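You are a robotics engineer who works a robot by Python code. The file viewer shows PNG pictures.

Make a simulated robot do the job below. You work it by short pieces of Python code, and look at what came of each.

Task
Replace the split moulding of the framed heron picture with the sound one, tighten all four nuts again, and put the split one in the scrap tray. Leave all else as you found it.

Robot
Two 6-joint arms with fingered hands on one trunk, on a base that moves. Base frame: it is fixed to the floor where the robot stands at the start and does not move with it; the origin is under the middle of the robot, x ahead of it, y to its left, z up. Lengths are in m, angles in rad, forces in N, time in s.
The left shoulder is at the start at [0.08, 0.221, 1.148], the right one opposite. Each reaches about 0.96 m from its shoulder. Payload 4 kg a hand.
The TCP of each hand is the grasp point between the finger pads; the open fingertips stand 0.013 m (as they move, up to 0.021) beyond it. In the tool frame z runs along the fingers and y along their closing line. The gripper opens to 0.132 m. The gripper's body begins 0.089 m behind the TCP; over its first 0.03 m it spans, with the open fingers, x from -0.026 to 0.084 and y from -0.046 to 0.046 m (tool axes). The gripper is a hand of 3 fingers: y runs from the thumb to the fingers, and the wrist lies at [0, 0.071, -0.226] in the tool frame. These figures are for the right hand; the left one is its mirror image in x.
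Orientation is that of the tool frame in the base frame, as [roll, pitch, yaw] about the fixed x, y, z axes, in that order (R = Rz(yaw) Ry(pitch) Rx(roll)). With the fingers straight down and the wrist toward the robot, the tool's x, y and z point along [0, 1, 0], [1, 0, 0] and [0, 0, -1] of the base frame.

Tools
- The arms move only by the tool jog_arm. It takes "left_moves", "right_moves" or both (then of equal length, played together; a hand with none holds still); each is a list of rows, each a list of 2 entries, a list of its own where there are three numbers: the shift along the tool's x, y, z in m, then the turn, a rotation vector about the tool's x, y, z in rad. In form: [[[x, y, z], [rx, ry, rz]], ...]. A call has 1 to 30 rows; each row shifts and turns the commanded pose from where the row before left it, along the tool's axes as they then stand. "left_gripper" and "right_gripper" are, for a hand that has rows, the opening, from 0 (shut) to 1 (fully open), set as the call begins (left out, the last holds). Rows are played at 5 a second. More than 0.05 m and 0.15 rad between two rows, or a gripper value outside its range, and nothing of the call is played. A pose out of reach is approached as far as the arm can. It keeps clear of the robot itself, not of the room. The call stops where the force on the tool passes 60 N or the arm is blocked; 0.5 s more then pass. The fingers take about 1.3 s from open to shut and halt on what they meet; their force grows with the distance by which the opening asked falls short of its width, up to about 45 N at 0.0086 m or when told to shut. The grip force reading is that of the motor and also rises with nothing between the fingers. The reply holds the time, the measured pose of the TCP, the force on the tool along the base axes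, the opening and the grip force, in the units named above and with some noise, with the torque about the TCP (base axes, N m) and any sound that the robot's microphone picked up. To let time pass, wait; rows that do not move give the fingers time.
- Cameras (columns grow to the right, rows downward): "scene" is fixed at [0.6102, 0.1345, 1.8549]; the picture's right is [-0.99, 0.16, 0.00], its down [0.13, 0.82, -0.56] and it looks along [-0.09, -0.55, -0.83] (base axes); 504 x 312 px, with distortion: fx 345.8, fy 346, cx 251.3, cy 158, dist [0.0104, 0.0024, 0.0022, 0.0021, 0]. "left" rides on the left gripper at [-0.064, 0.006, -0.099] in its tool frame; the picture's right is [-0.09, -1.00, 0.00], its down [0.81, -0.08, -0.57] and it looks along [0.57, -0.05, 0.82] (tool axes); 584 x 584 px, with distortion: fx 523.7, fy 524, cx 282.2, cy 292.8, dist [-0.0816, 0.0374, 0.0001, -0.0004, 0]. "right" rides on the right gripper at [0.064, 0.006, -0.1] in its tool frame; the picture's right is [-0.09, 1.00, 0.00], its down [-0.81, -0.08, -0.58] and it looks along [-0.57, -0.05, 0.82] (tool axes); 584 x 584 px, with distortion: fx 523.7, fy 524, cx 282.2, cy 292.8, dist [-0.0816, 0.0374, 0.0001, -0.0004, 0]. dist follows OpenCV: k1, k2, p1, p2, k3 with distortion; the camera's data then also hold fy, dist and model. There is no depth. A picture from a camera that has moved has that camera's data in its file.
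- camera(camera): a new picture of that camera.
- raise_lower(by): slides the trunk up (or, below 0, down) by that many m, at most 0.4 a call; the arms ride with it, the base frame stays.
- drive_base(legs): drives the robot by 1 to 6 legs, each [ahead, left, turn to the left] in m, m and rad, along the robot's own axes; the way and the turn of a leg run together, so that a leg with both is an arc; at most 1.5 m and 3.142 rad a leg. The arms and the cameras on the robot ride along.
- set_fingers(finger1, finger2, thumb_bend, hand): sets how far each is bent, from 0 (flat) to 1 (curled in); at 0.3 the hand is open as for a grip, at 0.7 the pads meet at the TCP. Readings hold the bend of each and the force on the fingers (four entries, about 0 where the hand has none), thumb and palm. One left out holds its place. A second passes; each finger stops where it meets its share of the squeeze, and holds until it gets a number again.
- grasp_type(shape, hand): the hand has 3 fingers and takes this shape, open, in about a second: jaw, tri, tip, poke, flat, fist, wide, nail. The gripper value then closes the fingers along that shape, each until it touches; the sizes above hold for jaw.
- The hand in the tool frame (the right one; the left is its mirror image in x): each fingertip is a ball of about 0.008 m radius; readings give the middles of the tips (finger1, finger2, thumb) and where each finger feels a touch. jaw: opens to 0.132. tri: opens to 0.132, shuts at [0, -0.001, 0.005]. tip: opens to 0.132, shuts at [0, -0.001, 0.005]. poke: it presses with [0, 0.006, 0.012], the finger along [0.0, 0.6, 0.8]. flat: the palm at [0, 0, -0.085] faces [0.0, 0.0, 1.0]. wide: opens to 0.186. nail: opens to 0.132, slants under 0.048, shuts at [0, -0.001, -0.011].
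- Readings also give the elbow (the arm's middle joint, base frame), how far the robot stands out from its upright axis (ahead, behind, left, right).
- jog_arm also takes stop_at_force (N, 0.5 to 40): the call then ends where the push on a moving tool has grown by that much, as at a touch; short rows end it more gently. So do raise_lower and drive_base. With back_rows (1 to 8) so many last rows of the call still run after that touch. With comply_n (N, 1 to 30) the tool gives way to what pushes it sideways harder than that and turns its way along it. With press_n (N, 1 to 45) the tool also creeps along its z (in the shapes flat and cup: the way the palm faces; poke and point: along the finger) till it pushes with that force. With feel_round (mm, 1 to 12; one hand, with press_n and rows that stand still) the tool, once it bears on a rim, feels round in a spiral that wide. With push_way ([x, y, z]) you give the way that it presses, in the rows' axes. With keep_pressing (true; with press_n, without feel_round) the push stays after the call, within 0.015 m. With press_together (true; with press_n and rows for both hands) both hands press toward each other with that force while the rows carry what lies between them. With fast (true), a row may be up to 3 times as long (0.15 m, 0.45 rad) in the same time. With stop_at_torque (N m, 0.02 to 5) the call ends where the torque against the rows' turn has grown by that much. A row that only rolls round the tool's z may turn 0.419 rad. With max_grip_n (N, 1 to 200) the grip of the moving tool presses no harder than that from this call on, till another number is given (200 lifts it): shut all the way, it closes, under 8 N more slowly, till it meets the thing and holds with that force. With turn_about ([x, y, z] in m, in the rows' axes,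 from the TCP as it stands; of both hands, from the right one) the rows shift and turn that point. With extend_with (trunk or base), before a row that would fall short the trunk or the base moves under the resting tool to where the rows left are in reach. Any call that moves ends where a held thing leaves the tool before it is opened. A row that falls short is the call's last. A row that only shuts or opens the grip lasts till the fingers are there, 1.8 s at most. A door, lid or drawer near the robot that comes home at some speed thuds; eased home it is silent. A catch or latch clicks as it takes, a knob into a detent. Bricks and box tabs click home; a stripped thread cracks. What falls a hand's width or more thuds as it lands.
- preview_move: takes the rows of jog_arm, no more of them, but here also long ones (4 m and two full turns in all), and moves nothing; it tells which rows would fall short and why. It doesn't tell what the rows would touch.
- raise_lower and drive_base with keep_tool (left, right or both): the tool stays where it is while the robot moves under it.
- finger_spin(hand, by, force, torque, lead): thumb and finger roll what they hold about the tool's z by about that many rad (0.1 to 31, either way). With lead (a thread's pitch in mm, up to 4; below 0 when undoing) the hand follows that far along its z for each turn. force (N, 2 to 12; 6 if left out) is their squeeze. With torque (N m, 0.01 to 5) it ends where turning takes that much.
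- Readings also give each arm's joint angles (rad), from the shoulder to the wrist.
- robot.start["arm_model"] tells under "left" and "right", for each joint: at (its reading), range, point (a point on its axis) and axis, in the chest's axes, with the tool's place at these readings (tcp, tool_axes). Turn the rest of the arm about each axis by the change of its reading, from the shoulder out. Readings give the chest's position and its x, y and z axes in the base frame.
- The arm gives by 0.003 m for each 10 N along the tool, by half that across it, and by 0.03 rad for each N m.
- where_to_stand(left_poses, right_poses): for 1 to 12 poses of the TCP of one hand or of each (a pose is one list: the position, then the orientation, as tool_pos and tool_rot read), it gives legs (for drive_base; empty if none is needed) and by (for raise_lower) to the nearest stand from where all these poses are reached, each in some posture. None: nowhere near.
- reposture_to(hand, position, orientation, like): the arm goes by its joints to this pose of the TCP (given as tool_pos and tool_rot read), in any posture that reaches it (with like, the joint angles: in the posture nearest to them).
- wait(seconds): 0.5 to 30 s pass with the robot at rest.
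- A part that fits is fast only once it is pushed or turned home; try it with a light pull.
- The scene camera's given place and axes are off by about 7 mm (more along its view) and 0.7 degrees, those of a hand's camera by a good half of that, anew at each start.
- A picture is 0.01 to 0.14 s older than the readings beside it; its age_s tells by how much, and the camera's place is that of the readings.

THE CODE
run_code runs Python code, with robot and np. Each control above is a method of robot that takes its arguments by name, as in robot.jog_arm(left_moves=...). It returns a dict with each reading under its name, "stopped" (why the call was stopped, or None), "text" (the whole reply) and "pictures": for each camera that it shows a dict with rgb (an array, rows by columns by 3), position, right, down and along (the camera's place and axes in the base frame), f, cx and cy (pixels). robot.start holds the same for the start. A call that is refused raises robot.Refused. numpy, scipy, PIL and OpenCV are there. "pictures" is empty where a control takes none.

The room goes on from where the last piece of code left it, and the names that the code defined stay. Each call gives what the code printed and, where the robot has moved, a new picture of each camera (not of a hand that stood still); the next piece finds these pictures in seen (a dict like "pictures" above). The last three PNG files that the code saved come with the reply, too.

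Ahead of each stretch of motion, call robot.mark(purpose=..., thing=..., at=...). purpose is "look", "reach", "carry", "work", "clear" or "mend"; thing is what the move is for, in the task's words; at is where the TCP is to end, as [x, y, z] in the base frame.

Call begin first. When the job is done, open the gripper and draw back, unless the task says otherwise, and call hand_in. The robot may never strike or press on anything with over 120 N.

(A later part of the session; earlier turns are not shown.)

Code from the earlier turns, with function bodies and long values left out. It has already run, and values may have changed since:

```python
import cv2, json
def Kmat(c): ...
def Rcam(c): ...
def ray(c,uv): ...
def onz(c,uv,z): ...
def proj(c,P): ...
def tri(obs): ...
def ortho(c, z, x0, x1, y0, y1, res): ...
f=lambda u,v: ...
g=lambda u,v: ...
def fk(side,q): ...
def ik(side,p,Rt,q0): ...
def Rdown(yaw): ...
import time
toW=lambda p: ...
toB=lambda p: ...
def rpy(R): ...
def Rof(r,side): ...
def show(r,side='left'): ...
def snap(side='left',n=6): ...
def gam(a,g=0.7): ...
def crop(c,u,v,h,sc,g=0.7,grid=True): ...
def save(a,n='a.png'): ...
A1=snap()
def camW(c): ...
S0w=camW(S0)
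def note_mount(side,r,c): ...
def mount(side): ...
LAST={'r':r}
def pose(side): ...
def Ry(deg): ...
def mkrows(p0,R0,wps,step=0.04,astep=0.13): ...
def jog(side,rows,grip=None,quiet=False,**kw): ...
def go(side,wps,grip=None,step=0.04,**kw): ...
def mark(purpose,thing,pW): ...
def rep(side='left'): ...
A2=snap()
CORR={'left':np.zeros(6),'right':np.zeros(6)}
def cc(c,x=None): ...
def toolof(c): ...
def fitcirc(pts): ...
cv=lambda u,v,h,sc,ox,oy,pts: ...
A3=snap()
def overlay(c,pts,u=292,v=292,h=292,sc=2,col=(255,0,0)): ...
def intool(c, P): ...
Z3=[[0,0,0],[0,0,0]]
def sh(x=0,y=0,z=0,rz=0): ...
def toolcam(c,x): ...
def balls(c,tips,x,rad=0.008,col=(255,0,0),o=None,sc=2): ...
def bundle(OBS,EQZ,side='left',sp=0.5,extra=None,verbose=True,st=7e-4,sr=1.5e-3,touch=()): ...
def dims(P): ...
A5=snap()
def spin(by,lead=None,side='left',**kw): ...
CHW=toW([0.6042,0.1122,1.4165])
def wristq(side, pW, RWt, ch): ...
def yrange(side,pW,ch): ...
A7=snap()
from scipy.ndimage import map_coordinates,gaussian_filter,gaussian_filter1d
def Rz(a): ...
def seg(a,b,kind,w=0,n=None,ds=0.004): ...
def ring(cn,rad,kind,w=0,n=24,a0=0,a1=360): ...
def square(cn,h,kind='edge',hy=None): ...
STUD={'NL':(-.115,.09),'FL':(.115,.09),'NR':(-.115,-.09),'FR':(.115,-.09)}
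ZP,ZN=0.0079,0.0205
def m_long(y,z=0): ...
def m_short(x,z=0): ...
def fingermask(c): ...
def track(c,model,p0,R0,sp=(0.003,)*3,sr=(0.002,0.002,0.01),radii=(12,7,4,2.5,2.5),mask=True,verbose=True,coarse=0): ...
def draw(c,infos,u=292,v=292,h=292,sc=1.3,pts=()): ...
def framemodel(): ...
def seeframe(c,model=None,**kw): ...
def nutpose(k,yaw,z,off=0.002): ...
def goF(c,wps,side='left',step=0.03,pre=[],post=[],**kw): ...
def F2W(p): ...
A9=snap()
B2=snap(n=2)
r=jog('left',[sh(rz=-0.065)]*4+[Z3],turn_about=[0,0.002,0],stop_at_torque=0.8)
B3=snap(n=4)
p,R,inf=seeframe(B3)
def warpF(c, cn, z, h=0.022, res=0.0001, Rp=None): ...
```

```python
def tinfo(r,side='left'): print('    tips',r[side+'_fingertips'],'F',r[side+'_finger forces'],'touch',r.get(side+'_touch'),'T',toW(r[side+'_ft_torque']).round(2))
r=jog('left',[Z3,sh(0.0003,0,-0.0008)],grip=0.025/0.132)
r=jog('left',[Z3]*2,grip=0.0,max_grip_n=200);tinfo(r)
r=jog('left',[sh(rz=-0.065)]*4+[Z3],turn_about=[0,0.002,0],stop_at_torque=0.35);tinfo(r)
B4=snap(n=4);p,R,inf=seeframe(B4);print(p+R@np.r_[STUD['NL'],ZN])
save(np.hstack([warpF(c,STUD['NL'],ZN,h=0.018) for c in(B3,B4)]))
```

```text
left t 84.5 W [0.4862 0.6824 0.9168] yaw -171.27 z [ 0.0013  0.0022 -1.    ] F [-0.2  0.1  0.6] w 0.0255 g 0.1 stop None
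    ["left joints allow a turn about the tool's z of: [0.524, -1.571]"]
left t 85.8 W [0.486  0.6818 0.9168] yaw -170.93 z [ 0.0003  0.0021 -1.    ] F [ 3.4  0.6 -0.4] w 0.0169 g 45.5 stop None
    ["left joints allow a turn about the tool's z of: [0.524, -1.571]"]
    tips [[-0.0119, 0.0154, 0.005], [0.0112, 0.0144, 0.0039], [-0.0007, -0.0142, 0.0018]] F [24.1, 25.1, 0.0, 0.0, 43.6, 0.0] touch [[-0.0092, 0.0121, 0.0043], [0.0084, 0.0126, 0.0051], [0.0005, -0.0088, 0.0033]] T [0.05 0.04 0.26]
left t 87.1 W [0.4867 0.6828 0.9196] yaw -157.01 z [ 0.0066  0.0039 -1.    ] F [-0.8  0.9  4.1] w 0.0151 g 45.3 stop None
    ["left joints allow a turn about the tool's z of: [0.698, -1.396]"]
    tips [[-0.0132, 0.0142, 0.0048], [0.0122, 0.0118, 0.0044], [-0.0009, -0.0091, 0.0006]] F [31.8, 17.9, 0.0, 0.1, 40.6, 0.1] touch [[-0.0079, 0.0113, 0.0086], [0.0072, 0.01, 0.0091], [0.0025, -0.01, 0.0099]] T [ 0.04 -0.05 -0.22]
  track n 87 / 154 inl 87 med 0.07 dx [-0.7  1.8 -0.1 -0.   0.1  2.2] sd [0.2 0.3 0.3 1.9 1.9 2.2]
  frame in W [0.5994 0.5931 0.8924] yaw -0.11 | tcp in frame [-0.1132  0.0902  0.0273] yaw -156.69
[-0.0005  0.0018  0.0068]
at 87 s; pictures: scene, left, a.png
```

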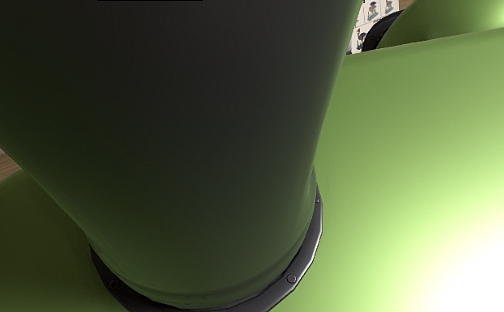

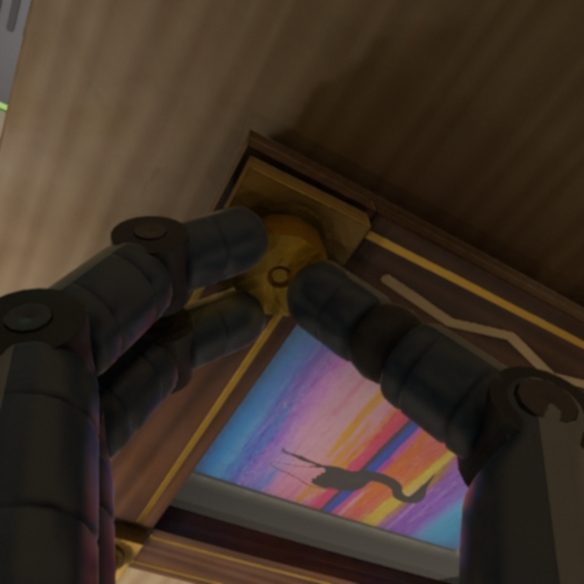

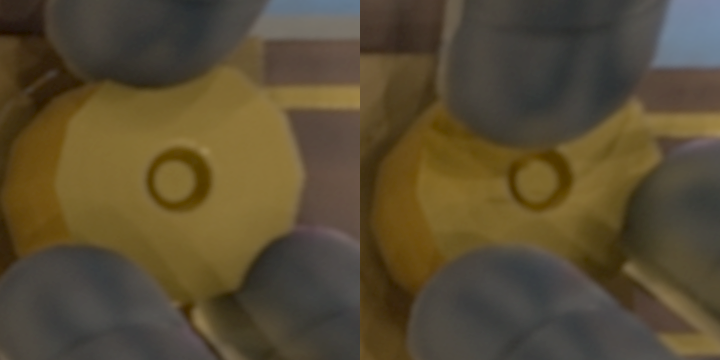

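```python
def phase(c,cn,z,Rp=None,Rn=0.0125):
    p,R=Rp or (c['fp'],c['fR']);ct=toolcam(c,CORR[c['side']]);Lg=np.log(gaussian_filter(c['rgb'].astype(float),(.6,.6,0))+12);fm=fingermask(c)
    an=np.radians(np.arange(0,360,2.));rr=np.arange(0.0105,0.0140,0.00005)
    P=np.stack([cn[0]+np.outer(np.cos(an),rr),cn[1]+np.outer(np.sin(an),rr),np.full((len(an),len(rr)),z)],-1)
    uv=proj(ct,p+P.reshape(-1,3)@R.T).reshape(len(an),len(rr),2)
    G=np.sqrt(sum(gaussian_filter1d(map_coordinates(Lg[...,k],[uv[...,1],uv[...,0]],order=1),3,axis=1,order=1)**2 for k in range(3)))
    ok=~fm[uv[:,35,1].astype(int),uv[:,35,0].astype(int)];G=G/(G.max(1,keepdims=True)+0.003)
    best=[]
    for ph in np.radians(np.arange(-15,15,1.)):
        for R_ in np.arange(0.0119,0.0129,0.0001):
            r0=R_*np.cos(np.pi/12)/np.cos((an-ph)%(np.pi/6)-np.pi/12)
            for dx in np.arange(-8,9)*1e-4:
                dy=np.arange(-12,13)[:,None]*1e-4
                j=np.clip(np.round((r0+dx*np.cos(an)+dy*np.sin(an)-rr[0])/5e-5).astype(int),0,len(rr)-1)
                sc=(G[np.arange(len(an))[None,:],j]*ok).sum(1);i=sc.argmax();best.append((sc[i]/ok.sum(),np.degrees(ph),R_,dx,dy[i,0]))
    return np.array(max(best))
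for c in(A3,A5,A7,A9,B2,B3,B4):print(phase(c,STUD['NL'],ZN))
save(np.hstack([warpF(c,STUD['NL'],ZN,h=0.018,res=0.00006) for c in(B3,B4)]))
```

```text
[0.8072 1.     0.0125 0.     0.0001]
[ 0.8016 -1.      0.0126  0.0001 -0.0002]
[0.8795 1.     0.0125 0.0003 0.    ]
[0.8485 1.     0.0125 0.0002 0.    ]
[ 0.7893  3.      0.0125  0.0002 -0.0001]
[0.7482 2.     0.0126 0.     0.0001]
[0.6649 7.     0.0125 0.0003 0.0001]
at 87 s; pictures: a.png
```

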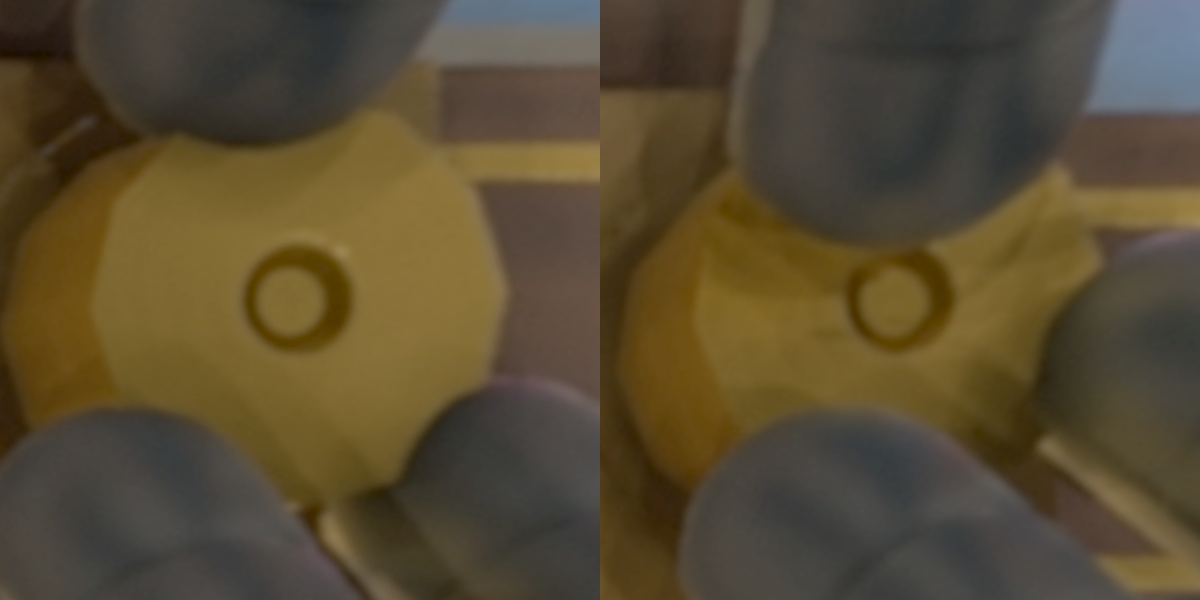

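```python
r=jog('left',[sh(rz=-0.065)]*3+[Z3],turn_about=[0,0.002,0],stop_at_torque=0.6);tinfo(r)
B5=snap(n=4);p,R,inf=seeframe(B5);print(p+R@np.r_[STUD['NL'],ZN]);print(phase(B5,STUD['NL'],ZN))
save(np.hstack([warpF(c,STUD['NL'],ZN,h=0.018) for c in(B4,B5)]))
```

```text
left t 88.2 W [0.4867 0.6832 0.9196] yaw -145.89 z [ 0.0027  0.0006 -1.    ] F [-1.6 -1.   2.7] w 0.0151 g 45.5 stop None
    ["left joints allow a turn about the tool's z of: [0.873, -1.047]"]
    tips [[-0.0132, 0.0142, 0.0048], [0.0122, 0.0118, 0.0044], [-0.0009, -0.0091, 0.0006]] F [31.4, 18.2, 0.0, 0.1, 39.8, 0.1] touch [[-0.0082, 0.011, 0.0082], [0.0067, 0.0098, 0.0091], [0.0023, -0.0102, 0.01]] T [ 0.07 -0.01 -0.17]
  track n 64 / 183 inl 63 med 0.1 dx [-0.3  1.3 -0.5 -0.   0.1  3.4] sd [0.2 0.3 0.3 2.  2.  3.7]
  frame in W [0.5998 0.5926 0.892 ] yaw -0.03 | tcp in frame [-0.1132  0.0904  0.0268] yaw -145.78
[-0.0007  0.0018  0.0063]
[  0.65   -12.       0.0125   0.0002   0.0002]
at 88 s; pictures: scene, left, a.png
```

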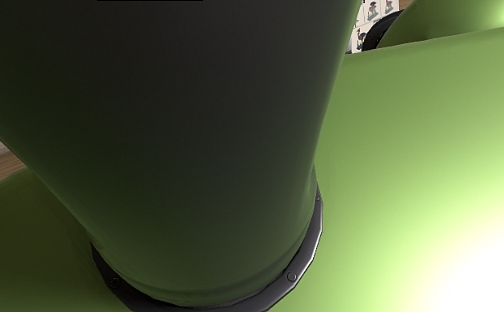

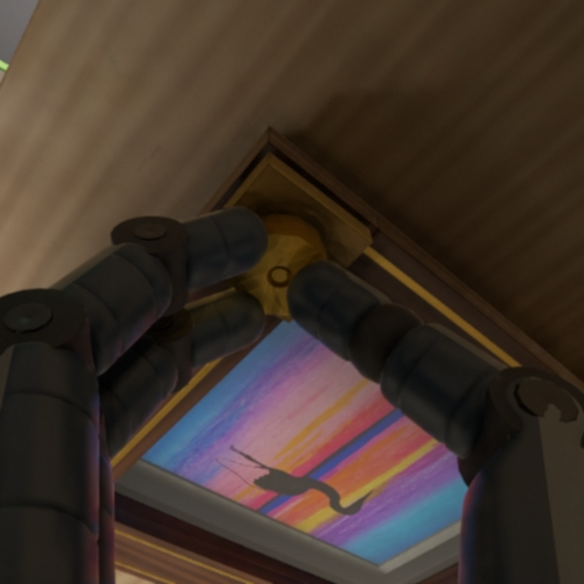

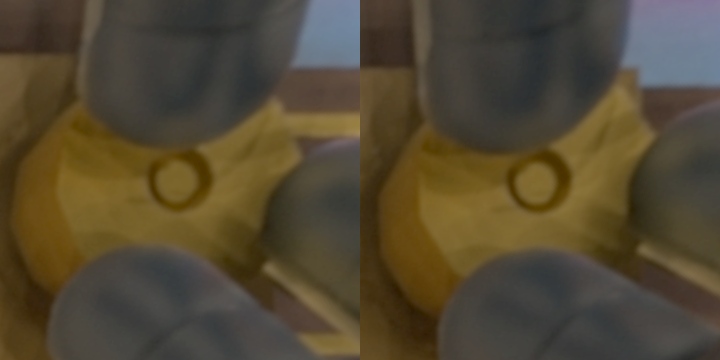

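```python
r=jog('left',[sh(z=-0.0001,rz=-0.15)]*7+[Z3],turn_about=[0,0.002,0]);tinfo(r)
B6=snap(n=4);p,R,inf=seeframe(B6);print(p+R@np.r_[STUD['NL'],ZN]);print(phase(B6,STUD['NL'],ZN))
save(np.hstack([warpF(c,STUD['NL'],ZN,h=0.025) for c in(B5,B6)]))
```

```text
left t 90.1 W [0.4858 0.6847 0.921 ] yaw -85.10 z [ 0.0019  0.0018 -1.    ] F [4.4 0.5 1.7] w 0.015 g 45.0 stop None
    ["left joints allow a turn about the tool's z of: [1.92, 0.0]"]
    tips [[-0.0119, 0.0123, 0.0051], [0.0122, 0.0118, 0.0044], [-0.0009, -0.0091, 0.0006]] F [28.8, 20.9, 0.1, 0.1, 40.8, 0.1] touch [[-0.0084, 0.0117, 0.0085], [0.0066, 0.0104, 0.01], [0.0024, -0.0102, 0.0104]] T [ 0.09 -0.02 -0.03]
  track n 100 / 126 inl 100 med 0.11 dx [-0.6  2.9  0.1  0.1 -0.2  4.1] sd [0.3 0.1 0.6 2.  2.  1.6]
  frame in W [0.5995 0.5942 0.8926] yaw 0.01 | tcp in frame [-0.1146  0.0917  0.0276] yaw -84.92
[-0.0005  0.0016  0.0071]
[  0.6623 -12.       0.0126   0.0002   0.0002]
at 90 s; pictures: scene, left, a.png
```

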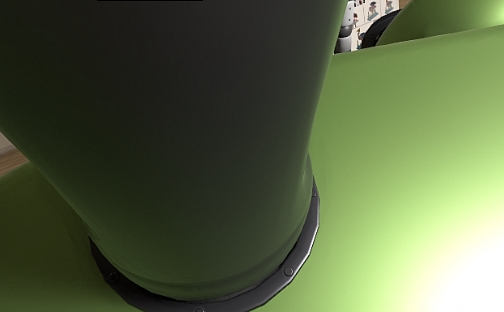

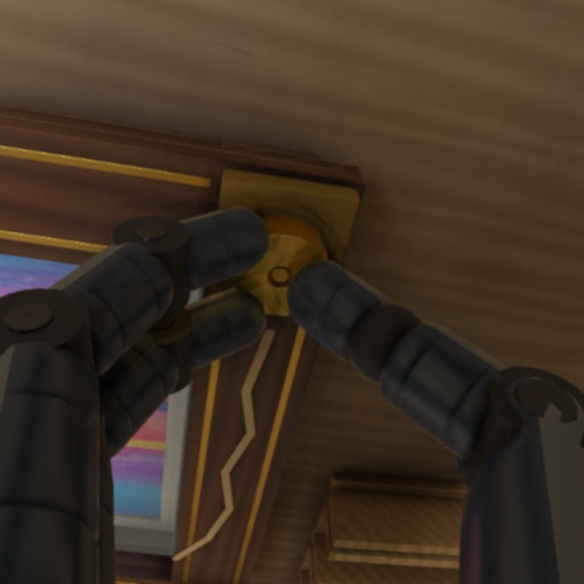

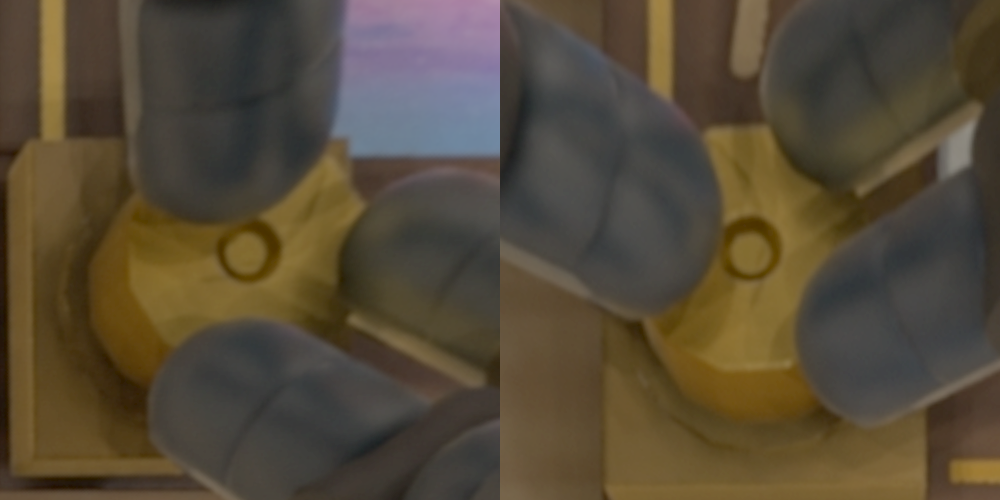

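```python
def jog(side,rows,grip=None,quiet=False,**kw):
    a={side+'_moves':rows}
    if grip is not None:a[side+'_gripper']=float(grip)
    r=robot.jog_arm(**a,**kw);LAST['r']=r
    if not quiet or r['stopped']: show(r,side)
    extra=[l for l in r['text'].split('\n') if not l.startswith(('left_','right_','clock','trunk travel','robot x','stands out','chest','left joints allow','right joints allow'))]
    if extra: print('   ',extra)
    return r
CEN=[0,0.002,0]
r=jog('left',[Z3]+[sh(z=0.0001,rz=0.36)]*5,grip=0.034/0.132,turn_about=CEN)
c=snap(n=2);p,R,inf=seeframe(c);print(p+R@np.r_[STUD['NL'],ZN]);print(phase(c,STUD['NL'],ZN))
save(np.hstack([warpF(c,STUD['NL'],ZN,h=0.025),warpF(A9,STUD['NL'],ZN,h=0.025)]))
```

```text
left t 93.3 W [0.4871 0.6805 0.9196] yaw 171.71 z [ 0.004   0.0025 -1.    ] F [ 0.3 -0.3 -0.4] w 0.0353 g 0.1 stop None
  track n 131 / 158 inl 131 med 0.17 dx [-0.5 -0.1  1.3 -1.3 -0.4 -4.4] sd [0.1 0.3 0.3 1.7 1.9 1.8]
  frame in W [0.5996 0.5912 0.8938] yaw -0.48 | tcp in frame [-0.1125  0.089   0.0259] yaw 172.28
[-0.0006  0.0027  0.0054]
[  0.8717 -12.       0.0124   0.0002   0.    ]
at 93 s; pictures: scene, left, a.png
```

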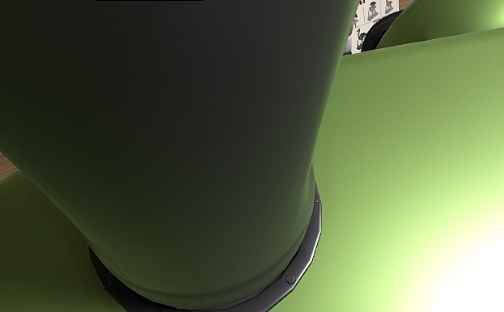

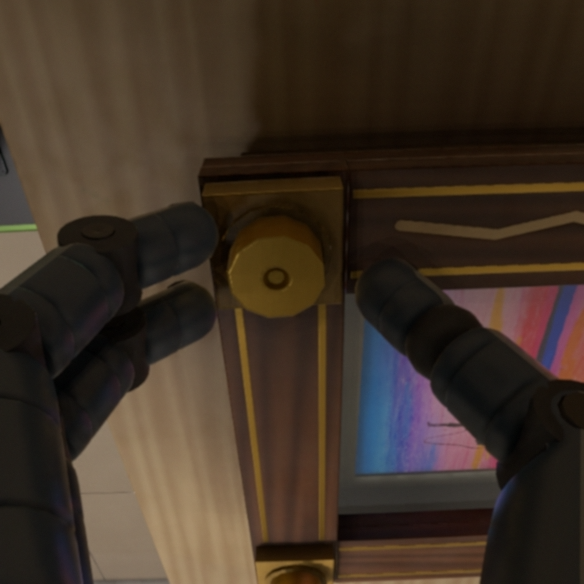

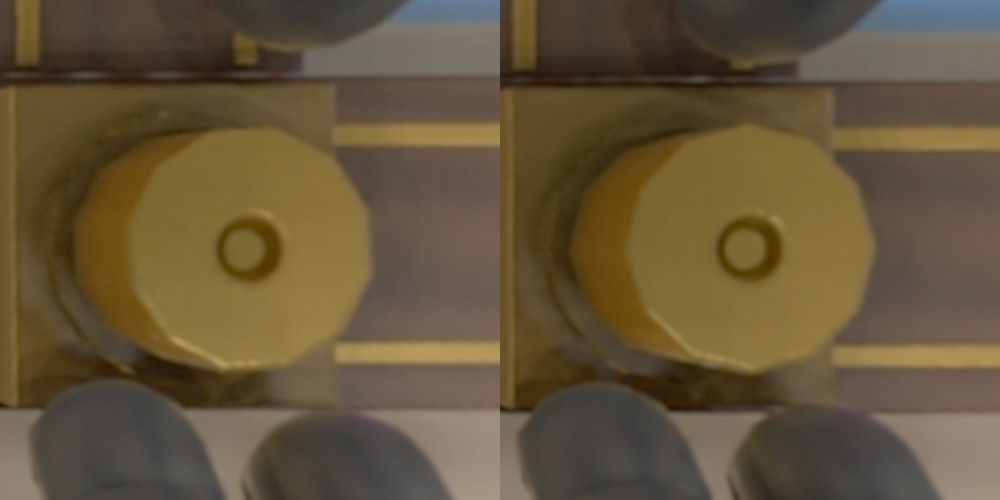

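```python
def nutz(c,cn,z0=ZN-0.001,z1=ZN+0.014,Rp=None,Rn=0.0125):
    p,R=Rp or (c['fp'],c['fR']);ct=toolcam(c,CORR[c['side']]);Lg=np.log(gaussian_filter(c['rgb'].astype(float),(.7,.7,0))+12);fm=fingermask(c)
    gy,gx=np.gradient(Lg,axis=(0,1));an=np.radians(np.arange(0,360,3.));best=[]
    for z in np.arange(z0,z1,0.0001):
        ring_=lambda r_:proj(ct,p+np.c_[cn[0]+r_*np.cos(an),cn[1]+r_*np.sin(an),np.full(len(an),z)]@R.T)
        a=ring_(np.full(len(an),Rn));b=ring_(np.full(len(an),Rn-0.001));ok=~fm[a[:,1].astype(int),a[:,0].astype(int)]
        n=a-b;L=np.linalg.norm(n,axis=1,keepdims=True);nn=n/L
        for ph in np.radians(np.arange(-15,15,2.)):
            r0=Rn*np.cos(np.pi/12)/np.cos((an-ph)%(np.pi/6)-np.pi/12);uv=a+n*((r0-Rn)/0.001)[:,None];co=[uv[:,1],uv[:,0]]
            G=np.sqrt(sum((map_coordinates(gx[...,k],co,order=1)*nn[:,0]+map_coordinates(gy[...,k],co,order=1)*nn[:,1])**2 for k in range(3)))
            best.append(((np.sqrt(np.minimum(G,0.12))*ok).sum()/len(an),z,np.degrees(ph)))
    return np.array(max(best))
print(nutz(A9,STUD['NL']),nutz(c,STUD['NL']))
OPEN=0.033/0.132
def stroke_out(k,ang,n,grip_n,corr=np.zeros(3),lead=0.001):
    dz=lead*abs(ang)/(2*np.pi)*np.sign(ang)
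    rows=([sh(*corr)] if np.linalg.norm(corr)>0 else [])
    if rows: jog('left',rows,quiet=True)
    r=jog('left',[Z3]+[sh(z=dz/n,rz=ang/n)]*n,grip=0.0,max_grip_n=grip_n,turn_about=CEN);tinfo(r);return r
def stroke_back(ang,n,d=np.zeros(3)):
    # d = shift wanted at the end, in the tool axes of the end pose
    rows=[Z3];
    for i in range(n):
        v=Rz(ang-i*ang/n)@np.array(d)/n;rows.append(sh(*v,rz=ang/n))
    return jog('left',rows,grip=OPEN,turn_about=CEN,quiet=True)
turned=77
corr=np.array([-0.0004,0.0005,0.0016])
for i in range(3):
    r=stroke_out('NL',-1.8,5,12,corr);corr=np.zeros(3);turned+=103
    r=stroke_back(1.8,5,[0,0,0.0003])
    c=snap(n=3);p,R,inf=seeframe(c,verbose=False);print('   t',r['clock'],'turned',turned,'nut',p+R@np.r_[STUD['NL'],ZN],nutz(c,STUD['NL']))
save(np.hstack([warpF(c,STUD['NL'],ZN,h=0.025),warpF(A9,STUD['NL'],ZN,h=0.025)]))
```

```text
[ 0.3421  0.0204 -1.    ] [  0.3429   0.0203 -11.    ]
left t 96.8 W [0.4835 0.6848 0.9168] yaw -85.10 z [-0.003   0.0003 -1.    ] F [ 0.4  0.5 -0.6] w 0.0139 g 8.1 stop None
    tips [[-0.0119, 0.0129, 0.005], [0.012, 0.0131, 0.0049], [-0.0003, -0.0129, 0.0036]] F [3.9, 4.7, 0.1, 0.1, 5.0, 0.0] touch [[-0.0066, 0.0118, 0.0129], [0.0068, 0.0106, 0.0131], [-0.0007, -0.0086, 0.0046]] T [-0.04 -0.   -0.03]
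  frame in W [0.6    0.591  0.8921] yaw -0.29 | tcp in frame [-0.1125  0.0899  0.0245] yaw 171.93
   t 99.4 turned 180 nut [0.0002 0.0025 0.004 ] [0.3416 0.0211 7.    ]
left t 102.0 W [0.4833 0.6852 0.9186] yaw -85.10 z [ 0.0008  0.0027 -1.    ] F [-0.2  2.  -0.1] w 0.0101 g 12.0 stop None
    tips [[-0.0119, 0.0121, 0.0048], [0.012, 0.0133, 0.0047], [-0.0007, -0.0128, 0.0022]] F [6.9, 5.7, 0.0, 0.0, 11.2, 0.1] touch [[-0.0094, 0.0103, 0.0094], [0.0066, 0.011, 0.0135], [0.0007, -0.0083, 0.0045]] T [-0.07 -0.02 -0.05]
  frame in W [0.5988 0.5905 0.8924] yaw -0.37 | tcp in frame [-0.1121  0.0905  0.0243] yaw 172.09
   t 104.7 turned 283 nut [0.0009 0.0028 0.0038] [0.3434 0.0212 9.    ]
left t 107.7 W [0.4828 0.683  0.9167] yaw -85.21 z [-0.0077 -0.0042 -1.    ] F [-1.   1.6 -1.9] w 0.0154 g 12.3 stop None
    tips [[-0.0113, 0.0159, 0.0058], [0.012, 0.0159, 0.0045], [0.0004, -0.0143, 0.0023]] F [5.2, 3.7, 0.0, 0.1, 10.1, 0.1] touch [[-0.0072, 0.0149, 0.0134], [0.0075, 0.0155, 0.0128], [0.0, -0.01, 0.0031]] T [-0.09  0.05 -0.06]
  frame in W [0.5983 0.5915 0.8914] yaw 0.01 | tcp in frame [-0.1122  0.0904  0.0248] yaw 171.68
   t 111.2 turned 386 nut [0.0008 0.0027 0.0043] [ 0.3431  0.0215 11.    ]
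at 111 s; pictures: scene, a.png
```

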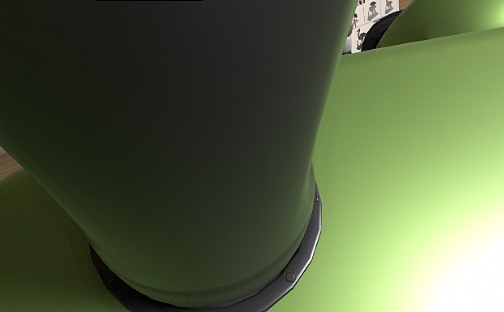

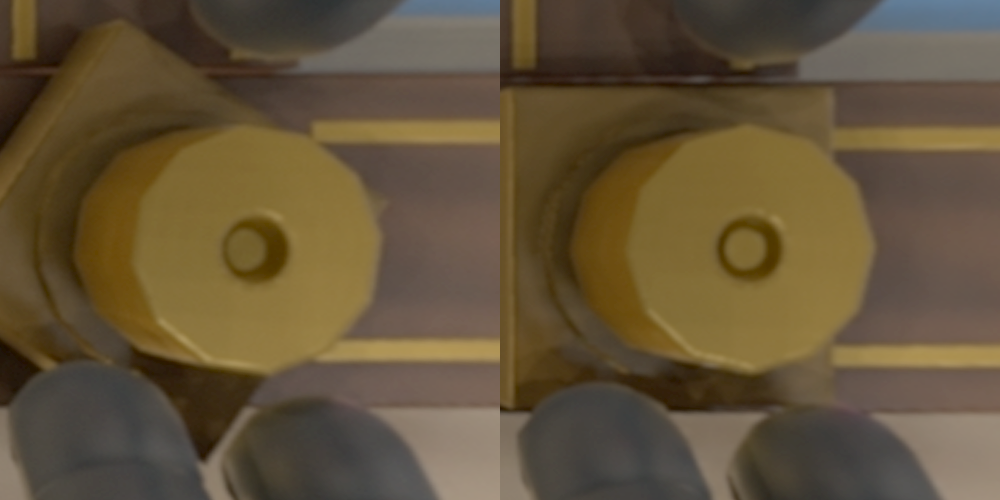

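```python
def nutz(c,cn,z0,z1,Rp=None,Rn=0.0125):
    p,R=Rp or (c['fp'],c['fR']);ct=toolcam(c,CORR[c['side']]);Lg=np.log(gaussian_filter(c['rgb'].astype(float),(.7,.7,0))+12);fm=fingermask(c)
    gy,gx=np.gradient(Lg,axis=(0,1));an=np.radians(np.arange(0,360,3.));best=[];phs=np.radians(np.arange(-15,15,2.))
    r0=Rn*np.cos(np.pi/12)/np.cos((an[None]-phs[:,None])%(np.pi/6)-np.pi/12)
    for z in np.arange(z0,z1,0.0001):
        ring_=lambda r_:proj(ct,p+np.c_[cn[0]+r_*np.cos(an),cn[1]+r_*np.sin(an),np.full(len(an),z)]@R.T)
        a=ring_(Rn);b=ring_(Rn-0.001);ok=~fm[a[:,1].astype(int),a[:,0].astype(int)]
        n=a-b;nn=n/np.linalg.norm(n,axis=1,keepdims=True);uv=a[None]+n[None]*((r0-Rn)/0.001)[...,None];co=[uv[...,1],uv[...,0]]
        G=np.sqrt(sum((map_coordinates(gx[...,k],co,order=1)*nn[:,0]+map_coordinates(gy[...,k],co,order=1)*nn[:,1])**2 for k in range(3)))
        sc=(np.sqrt(np.minimum(G,0.12))*ok).sum(1)/len(an);j=sc.argmax();best.append((sc[j],z,np.degrees(phs[j])))
    return np.array(max(best))
import io,contextlib
def quietly(fn,*a,**k):
    with contextlib.redirect_stdout(io.StringIO()): return fn(*a,**k)
ZMIN=0.0254
def lookn(k,zt):
    c=snap(n=2);p,R,inf=quietly(seeframe,c);nz=nutz(c,STUD[k],zt-0.002,zt+0.0025);ax=p+R@np.r_[STUD[k],nz[1]]
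    return c,nz,ax
def back(ang,n,d,lead_row=False):
    rows=[Z3] if lead_row else []
    for i in range(n):
        v=Rz(ang-i*ang/n)@np.array(d)/n;rows.append(sh(*v,rz=ang/n))
    return jog('left',rows,grip=OPEN,turn_about=CEN,quiet=True)
def outw(ang,n,gn,lead=0.001,lead_row=False,**kw):
    dz=lead*ang/(2*np.pi)
    return jog('left',([Z3] if lead_row else [])+[sh(z=dz/n,rz=ang/n)]*n,grip=0.0,max_grip_n=gn,turn_about=CEN,quiet=True,**kw)
ST=dict(zt=0.0215,d=np.zeros(3),n=0)
def cycle(k,ang,n,gn=12,sign=-1,zmin=None):
    r1=outw(sign*ang,n,gn)
    r=back(-sign*ang,n,ST['d']+[0,0,-sign*0.001*ang/(2*np.pi)])
    c,nz,ax=lookn(k,ST['zt']);ST['zt']=nz[1];ST['c']=c;ST['n']+=1
    ztar=max(zmin or ZMIN,nz[1]+0.001);e=np.array([ax[0],ax[1]-0.002,c['tpF'][2]-ztar])
    ST['d']=np.where(np.abs(e)>0.0003,e*0.45,0)
    print(ST['n'],'t',r['clock'],'w',r1['left_width'],'g',r1['left_grasp_force'],'F',toW(r1['left_ft_force']).round(1),'Tz',r1['left_ft_torque'][2],'| rise %.1f ph %d'%((nz[1]-ZN)*1000,nz[2]),'err',(e*1000).round(1),'frame',c['Wp'][:2],'yaw %.0f'%np.degrees(np.arctan2(c['tRF'][1,1],c['tRF'][0,1])))
    return r1,r
t0=time.time()
jog('left',[sh(0.0005,0.0005,-0.0009)],quiet=True)
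for i in range(5): cycle('NL',1.8,5)
print(time.time()-t0)
save(np.hstack([warpF(ST['c'],STUD['NL'],ZN,h=0.025)]))
```

```text
1 t 115.3 w 0.0195 g 11.9 F [-2.4 -1.6 -0.6] Tz -0.02 | rise 0.6 ph -3 err [-0.8  0.1 -1.3] frame [0.5993 0.5895] yaw 172
2 t 118.9 w 0.0179 g 11.6 F [-2.7 -2.5  0.6] Tz 0.01 | rise 0.9 ph -14 err [-0.6  0.1  0.9] frame [0.5996 0.5911] yaw 172
3 t 122.6 w 0.0143 g 11.2 F [-1.6  2.3 -1.5] Tz -0.01 | rise 0.9 ph 9 err [-0.1  0.2  2.4] frame [0.5977 0.5917] yaw 172
4 t 125.9 w 0.0176 g 11.7 F [1.5 1.5 0.8] Tz -0.02 | rise 0.8 ph 5 err [-1.   1.   0.9] frame [0.5986 0.5917] yaw 172
5 t 129.1 w 0.0171 g 11.3 F [-1.2 -1.5 -0.3] Tz 0.01 | rise 0.6 ph 3 err [-0.4  0.4  0.8] frame [0.5988 0.5913] yaw 172
42.87713885307312
at 129 s; pictures: scene, a.png
```

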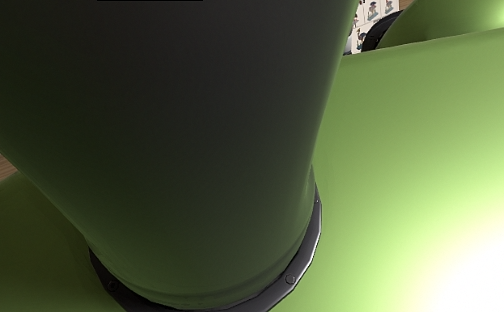

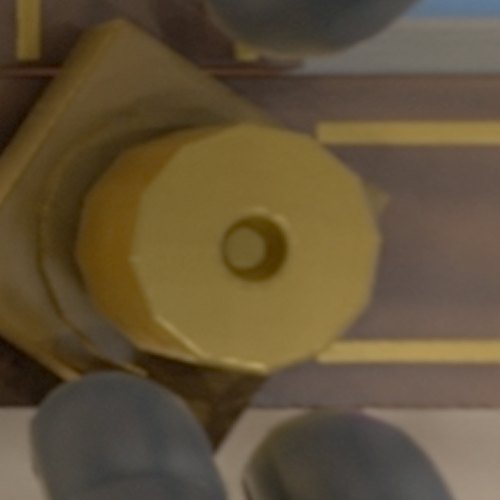

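```python
r=jog('left',[Z3],grip=0.0,max_grip_n=15);tinfo(r)
c1=snap(n=3);quietly(seeframe,c1);print(nutz(c1,STUD['NL'],0.019,0.025),c1['tpF'])
r=jog('left',[sh(z=-0.0003/5,rz=-0.36)]*5,turn_about=CEN);tinfo(r)
c2=snap(n=3);quietly(seeframe,c2);print(nutz(c2,STUD['NL'],0.019,0.025),c2['tpF'])
r=jog('left',[sh(z=-0.0005)]*6,stop_at_force=2.5);tinfo(r)
c3=snap(n=3);quietly(seeframe,c3);print(nutz(c3,STUD['NL'],0.019,0.027),c3['tpF'],c3['Wp'])
save(np.hstack([crop(c,280,285,70,3.5) for c in(c1,c2,c3)]))
```

```text
left t 130.6 W [0.4868 0.681  0.9197] yaw 171.88 z [-0.0033  0.0025 -1.    ] F [1.4 0.7 0.1] w 0.0161 g 14.0 stop None
    tips [[-0.0117, 0.0172, 0.0051], [0.0115, 0.0149, 0.0043], [0.0002, -0.0138, 0.0036]] F [6.2, 6.3, 0.1, 0.0, 13.6, 0.0] touch [[-0.007, 0.0145, 0.0043], [0.0081, 0.0105, 0.0048], [-0.0008, -0.0083, 0.004]] T [-0.01  0.   -0.03]
[0.2272 0.0208 5.    ] [-0.1118  0.0891  0.0261]
left t 132.2 W [0.4842 0.685  0.9205] yaw -85.27 z [ 0.001  -0.0005 -1.    ] F [1.3 2.3 0.3] w 0.0154 g 14.7 stop None
    tips [[-0.0123, 0.017, 0.0043], [0.0115, 0.0149, 0.0043], [0.0004, -0.0145, 0.0042]] F [7.0, 8.1, 0.0, 0.1, 14.7, 0.1] touch [[-0.0074, 0.0129, 0.0052], [0.0087, 0.0106, 0.0047], [-0.0009, -0.009, 0.0037]] T [ 0.05 -0.01 -0.01]
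[  0.2137   0.0216 -13.    ] [-0.115   0.0928  0.0268]
left t 134.0 W [0.4818 0.6832 0.9209] yaw -85.33 z [-0.0041  0.0013 -1.    ] F [-0.6  0.7  0.4] w 0.0152 g 15.3 stop stopped in row 6 (left hand): the force on the tool changed by as much as was asked; the commanded pose now lies on the row's line, as far along as the tool got
    ["stopped in row 6 (left hand): the force on the tool changed by as much as was asked; the commanded pose now lies on the row's line, as far along as the tool got"]
    tips [[-0.0123, 0.017, 0.0043], [0.0115, 0.0149, 0.0043], [-0.0008, -0.014, 0.0039]] F [8.1, 8.2, 0.0, 0.1, 13.2, 0.0] touch [[-0.0077, 0.0137, 0.0053], [0.0075, 0.0108, 0.0055], [-0.0008, -0.0077, 0.005]] T [ 0.03 -0.01 -0.01]
[  0.2165   0.0214 -11.    ] [-0.1148  0.0933  0.0272] [0.5981 0.5918 0.8914]
at 134 s; pictures: scene, left, a.png
```

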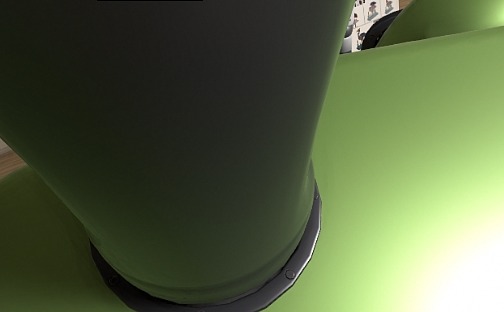

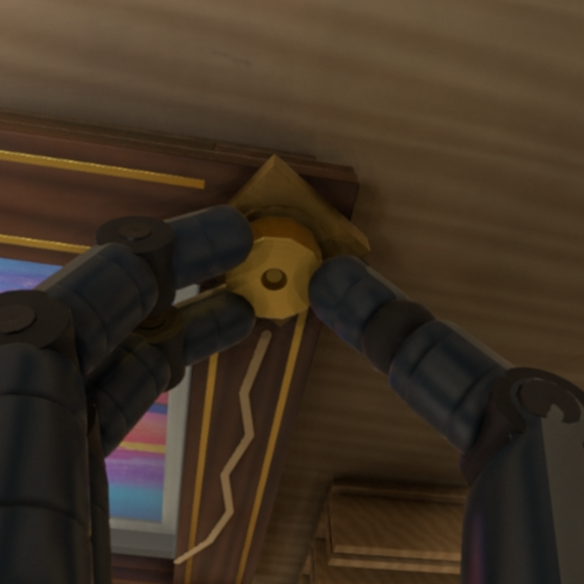

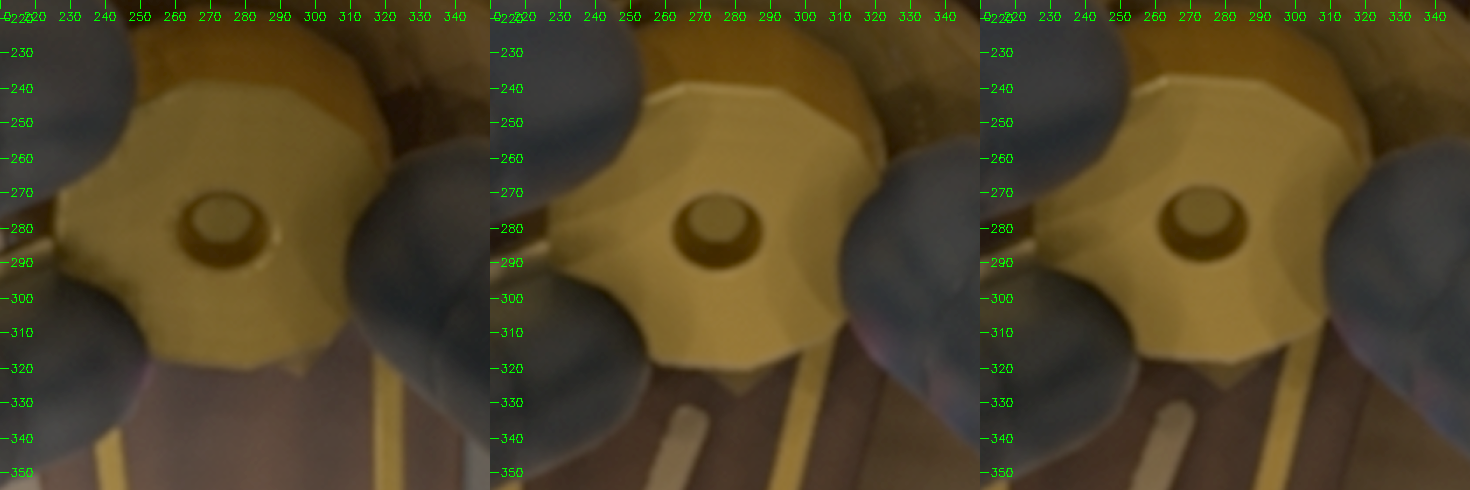

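```python
ct=toolcam(A9,CORR['left'])
def onx(ct,uv,x):
    o,d=ray(ct,uv);return o+d*(x-o[0])/d[0]
print('thumb',[onx(ct,uv,0) for uv in[(388,295),(445,345),(570,405)]],'finger1',[onx(ct,uv,-0.012) for uv in[(186,235),(100,255),(0,345)]])
c=cc(A1,CORR['left']+A1['dx'])
for z in(0.848,0.852):print('riser',onz(c,(584,105),z),onz(c,(330,520),z),'rack',onz(c,(378,26),z),onz(c,(576,92),z),'edge',onz(cc(A2),(48,0),z),onz(cc(A2),(142,580),z))
print('card corner ray',[onz(c,(443,547),z) for z in(0.96,0.97,0.98)],tri([(c,(443,547)),(S0w,f(565,381))]))
ch=CHW+[0,0,0.16]
for rad in np.arange(0.34,0.64,0.03):
    print('%.2f'%rad,[ (dz,yrange('left',np.array([ch[0]+0.076+rad,ch[1]+0.2208,0.92]),ch+[0,0,dz])[0]) for dz in(0.01,-0.03,-0.07,-0.11,-0.15) if yrange('left',np.array([ch[0]+0.076+rad,ch[1]+0.2208,0.92]),ch+[0,0,dz])])
save(gam(A1['rgb'],0.55)[:,292:].repeat(2,0).repeat(2,1))
```

```text
thumb [array([ 0.    , -0.0258,  0.0029]), array([ 0.    , -0.0359, -0.0153]), array([ 0.    , -0.0582, -0.0319])] finger1 [array([-0.012 ,  0.0247,  0.004 ]), array([-0.012 ,  0.0416, -0.0076]), array([-0.012 ,  0.0499, -0.0382])]
riser [0.7946 0.7336 0.848 ] [0.7836 0.2462 0.848 ] rack [0.6496 0.7395 0.848 ] [0.785  0.7393 0.848 ] edge [0.3926 0.7208 0.848 ] [0.3978 0.2749 0.848 ]
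riser [0.7921 0.734  0.852 ] [0.7812 0.2523 0.852 ] rack [0.6488 0.7399 0.852 ] [0.7826 0.7396 0.852 ] edge [0.3942 0.7213 0.852 ] [0.3993 0.2834 0.852 ]
card corner ray [array([0.8206, 0.4035, 0.96  ]), array([0.81  , 0.4197, 0.97  ]), array([0.7994, 0.4359, 0.98  ])] (array([0.7975, 0.4458, 0.989 ]), [0.0053, 0.0053])
0.34 [(0.01, [-165, -40]), (-0.03, [-165, -60]), (-0.07, [-165, -70]), (-0.11, [-165, -80]), (-0.15, [-165, -90])]
0.37 [(0.01, [-165, -35]), (-0.03, [-165, -55]), (-0.07, [-165, -70]), (-0.11, [-165, -80]), (-0.15, [-165, -85])]
0.40 [(0.01, [-165, -30]), (-0.03, [-165, -50]), (-0.07, [-165, -65]), (-0.11, [-165, -75]), (-0.15, [-165, -85])]
0.43 [(0.01, [-165, 165]), (-0.03, [-165, -45]), (-0.07, [-165, -60]), (-0.11, [-165, -75]), (-0.15, [-165, -80])]
0.46 [(0.01, [-165, 165]), (-0.03, [-165, -40]), (-0.07, [-165, -60]), (-0.11, [-165, -70]), (-0.15, [-165, -80])]
0.49 [(0.01, [-165, -15]), (-0.03, [-165, 165]), (-0.07, [-165, -50]), (-0.11, [-165, -65]), (-0.15, [-165, -75])]
0.52 [(0.01, [-165, -60]), (-0.03, [-165, -15]), (-0.07, [-165, -35]), (-0.11, [-165, -60]), (-0.15, [-165, -70])]
0.55 [(0.01, [-165, -90]), (-0.03, [-165, -60]), (-0.07, [-165, -30]), (-0.11, [-165, -45]), (-0.15, [-165, -65])]
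0.58 [(0.01, [-165, -115]), (-0.03, [-165, -90]), (-0.07, [-165, -65]), (-0.11, [-165, -40]), (-0.15, [-165, -50])]
0.61 [(0.01, [-165, -140]), (-0.03, [-165, -115]), (-0.07, [-165, -90]), (-0.11, [-165, -75]), (-0.15, [-165, -55])]
at 134 s; pictures: a.png
```

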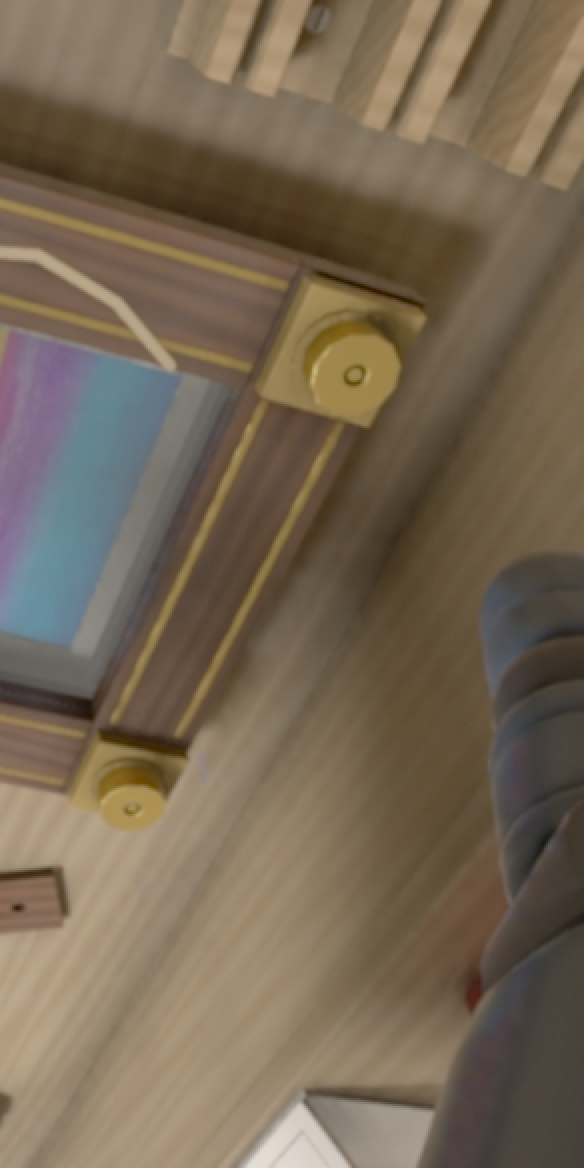

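```python
OPEN=0.030/0.132
def after(k,r1,r,zmin=None):
    c,nz,ax=lookn(k,ST['zt']);ST['zt']=nz[1];ST['c']=c;ST['n']+=1
    ztar=max(zmin or ZMIN,nz[1]+0.001);e=np.array([ax[0],ax[1]-0.002,c['tpF'][2]-ztar])
    ST['d']=np.where(np.abs(e)>0.0004,e*0.4,0)
    print(ST['n'],'t',r['clock'],'w',r1['left_width'],'F',toW(r1['left_ft_force']).round(0),'Tz',r1['left_ft_torque'][2],'| rise %.1f ph %d'%((nz[1]-ZN)*1000,nz[2]),'err',(e*1000).round(1),'fr',c['Wp'][:2].round(3))
def cycle(k,ang,n,gn=15,sign=-1,zmin=None):
    r1=outw(sign*ang,n,gn,lead_row=True)
    r=back(-sign*ang,n,ST['d']+[0,0,-sign*0.001*ang/(2*np.pi)],lead_row=True)
    after(k,r1,r,zmin);return r1,r
r1=r;r=back(1.8,5,[0,0,0.0012],lead_row=True);after('NL',r1,r)
for i in range(8): cycle('NL',1.8,5)
save(np.hstack([warpF(ST['c'],STUD['NL'],ZN,h=0.025)]))
```

```text
6 t 136.7 w 0.0152 F [-1.  1.  0.] Tz -0.01 | rise 1.2 ph -11 err [1.8 1.3 0.8] fr [0.598 0.591]
7 t 142.9 w 0.0171 F [-6. -2.  1.] Tz -0.06 | rise 1.2 ph 1 err [1.3 0.1 1.4] fr [0.599 0.59 ]
8 t 148.8 w 0.0164 F [-3. -3.  0.] Tz -0.08 | rise 2.1 ph 7 err [0.4 0.7 0.1] fr [0.598 0.59 ]
9 t 153.8 w 0.0167 F [-1.  3. -0.] Tz -0.03 | rise 2.5 ph 7 err [ 0.2 -0.   0.7] fr [0.598 0.59 ]
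10 t 159.2 w 0.0188 F [2. 2. 0.] Tz -0.03 | rise 2.3 ph -3 err [-0.3  0.9  0.6] fr [0.598 0.59 ]
11 t 164.4 w 0.0142 F [-0.  2. -2.] Tz -0.01 | rise 2.6 ph -3 err [-0.1 -0.3  0.3] fr [0.599 0.592]
12 t 170.6 w 0.0143 F [0. 1. 1.] Tz 0.0 | rise 3.1 ph 13 err [ 0.7 -0.6 -0.3] fr [0.598 0.59 ]
13 t 176.4 w 0.0154 F [-1. -0.  0.] Tz -0.01 | rise 3.1 ph -7 err [ 0.   0.1 -1.4] fr [0.601 0.591]
14 t 181.3 w 0.0156 F [1. 1. 1.] Tz -0.02 | rise 3.3 ph -7 err [-0.4  0.3 -0.3] fr [0.599 0.591]
at 181 s; pictures: scene, left, a.png
```

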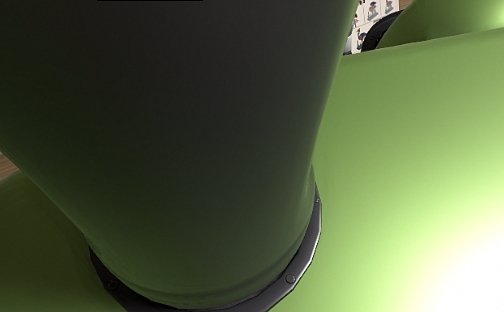

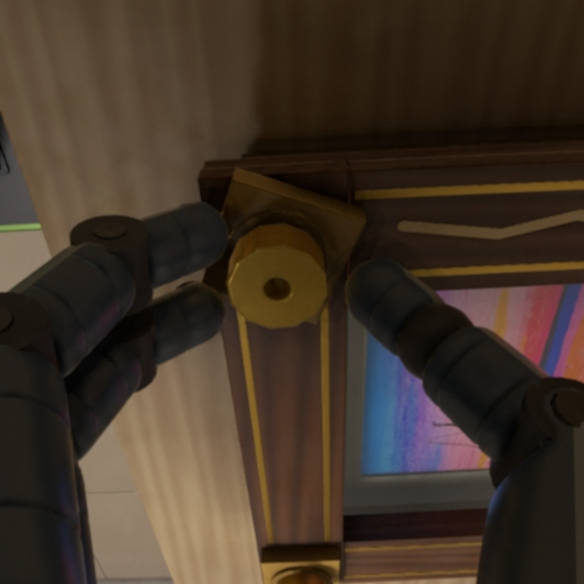

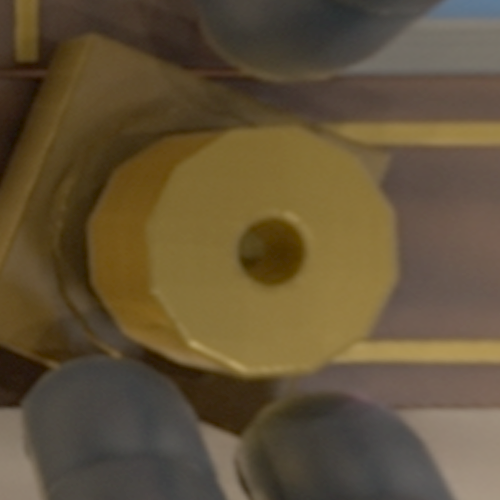

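```python
for i in range(10): cycle('NL',1.8,5)
save(np.hstack([warpF(ST['c'],STUD['NL'],ZN,h=0.025)]))
```

```text
15 t 186.2 w 0.0161 F [ 1.  1. -0.] Tz 0.0 | rise 3.8 ph -13 err [ 0.1 -0.7  0.8] fr [0.599 0.591]
16 t 191.2 w 0.017 F [ 4. -0. -0.] Tz -0.01 | rise 4.3 ph -14 err [ 0.3  0.2 -0.4] fr [0.599 0.591]
17 t 196.5 w 0.0186 F [-1.  1. -1.] Tz 0.01 | rise 3.7 ph -9 err [ 0.1 -0.3 -0.3] fr [0.6   0.591]
18 t 201.4 w 0.0181 F [0. 2. 0.] Tz 0.04 | rise 4.4 ph -5 err [-0.7  0.6 -0.5] fr [0.599 0.589]
19 t 206.3 w 0.0167 F [1. 2. 0.] Tz 0.02 | rise 4.3 ph -14 err [ 0.4 -0.6  0.4] fr [0.598 0.59 ]
20 t 211.2 w 0.0168 F [-1. -1.  1.] Tz -0.04 | rise 3.5 ph -3 err [ 0.4 -1.1  1.2] fr [0.599 0.591]
21 t 216.5 w 0.0171 F [ 2. -1.  0.] Tz 0.01 | rise 3.2 ph -5 err [0.1 1.1 0.5] fr [0.6   0.591]
22 t 221.8 w 0.0158 F [-2.  1.  0.] Tz 0.02 | rise 4.3 ph 3 err [ 0.   0.  -0.6] fr [0.6  0.59]
23 t 227.1 w 0.0173 F [-1. -1.  0.] Tz 0.0 | rise 3.5 ph 11 err [ 0.2 -0.3  0.7] fr [0.599 0.59 ]
24 t 232.4 w 0.0171 F [ 0.  1. -0.] Tz 0.04 | rise 3.2 ph 7 err [ 0.2 -0.3  0.3] fr [0.599 0.59 ]
at 232 s; pictures: scene, a.png
```

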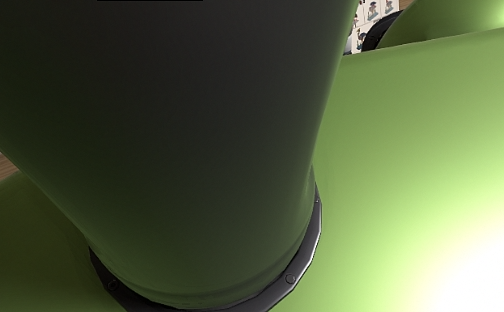

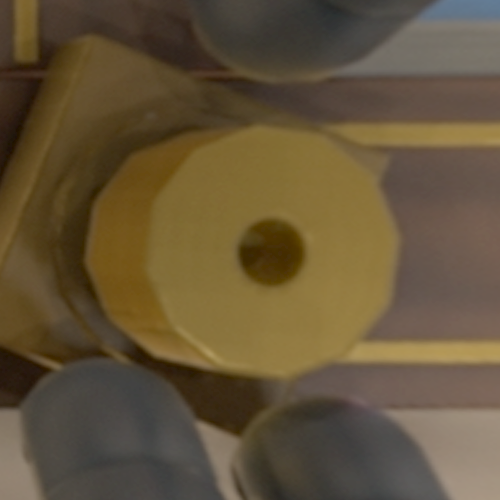

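```python
mark('carry','near left nut',[0.43,0.74,0.865])
r=jog('left',[sh(z=-0.0008),Z3],grip=0.0,max_grip_n=12);tinfo(r)
c1=snap(n=3);quietly(seeframe,c1);print(nutz(c1,STUD['NL'],0.021,0.027),c1['tpF'])
r=jog('left',[sh(z=-0.001)]*4+[sh(z=-0.002)]*3+[sh(z=-0.004)]*3,stop_at_force=3);tinfo(r)
c3=snap(n=4);seeframe(c3);G_NL=c3
save(np.hstack([crop(c,280,270,90,3.5) for c in(c1,c3)]))
```

```text
left t 233.8 W [0.4832 0.6789 0.921 ] yaw 171.94 z [ 0.0043 -0.0026 -1.    ] F [ 3.4 -0.5 -0.7] w 0.0152 g 12.0 stop None
    tips [[-0.0116, 0.016, 0.0058], [0.0122, 0.0157, 0.0046], [0.0, -0.0155, 0.0036]] F [5.8, 5.5, 0.1, 0.0, 13.6, 0.1] touch [[-0.0083, 0.011, 0.005], [0.0075, 0.011, 0.0049], [0.0003, -0.009, 0.0042]] T [-0.04  0.03 -0.01]
[0.2236 0.0248 1.    ] [-0.1131  0.0895  0.027 ]
left t 236.3 W [0.4858 0.68   0.9417] yaw 171.82 z [ 0.0014 -0.0012 -1.    ] F [-0.5 -0.4  0.4] w 0.0152 g 12.0 stop None
    tips [[-0.0116, 0.016, 0.0058], [0.0122, 0.0157, 0.0046], [0.0, -0.0155, 0.0036]] F [6.6, 6.0, 0.0, 0.0, 11.9, 0.0] touch [[-0.0083, 0.0123, 0.0052], [0.0064, 0.0106, 0.0046], [0.0009, -0.009, 0.0042]] T [0.03 0.01 0.03]
  track n 126 / 167 inl 126 med 0.1 dx [-1.3  0.2 -1.3 -0.5 -0.   9.4] sd [0.1 0.3 0.4 1.8 1.9 2.3]
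  frame in W [0.5988 0.5915 0.8912] yaw 0.31 | tcp in frame [-0.1128  0.0902  0.0486] yaw 171.52
at 236 s; pictures: scene, left, a.png
```

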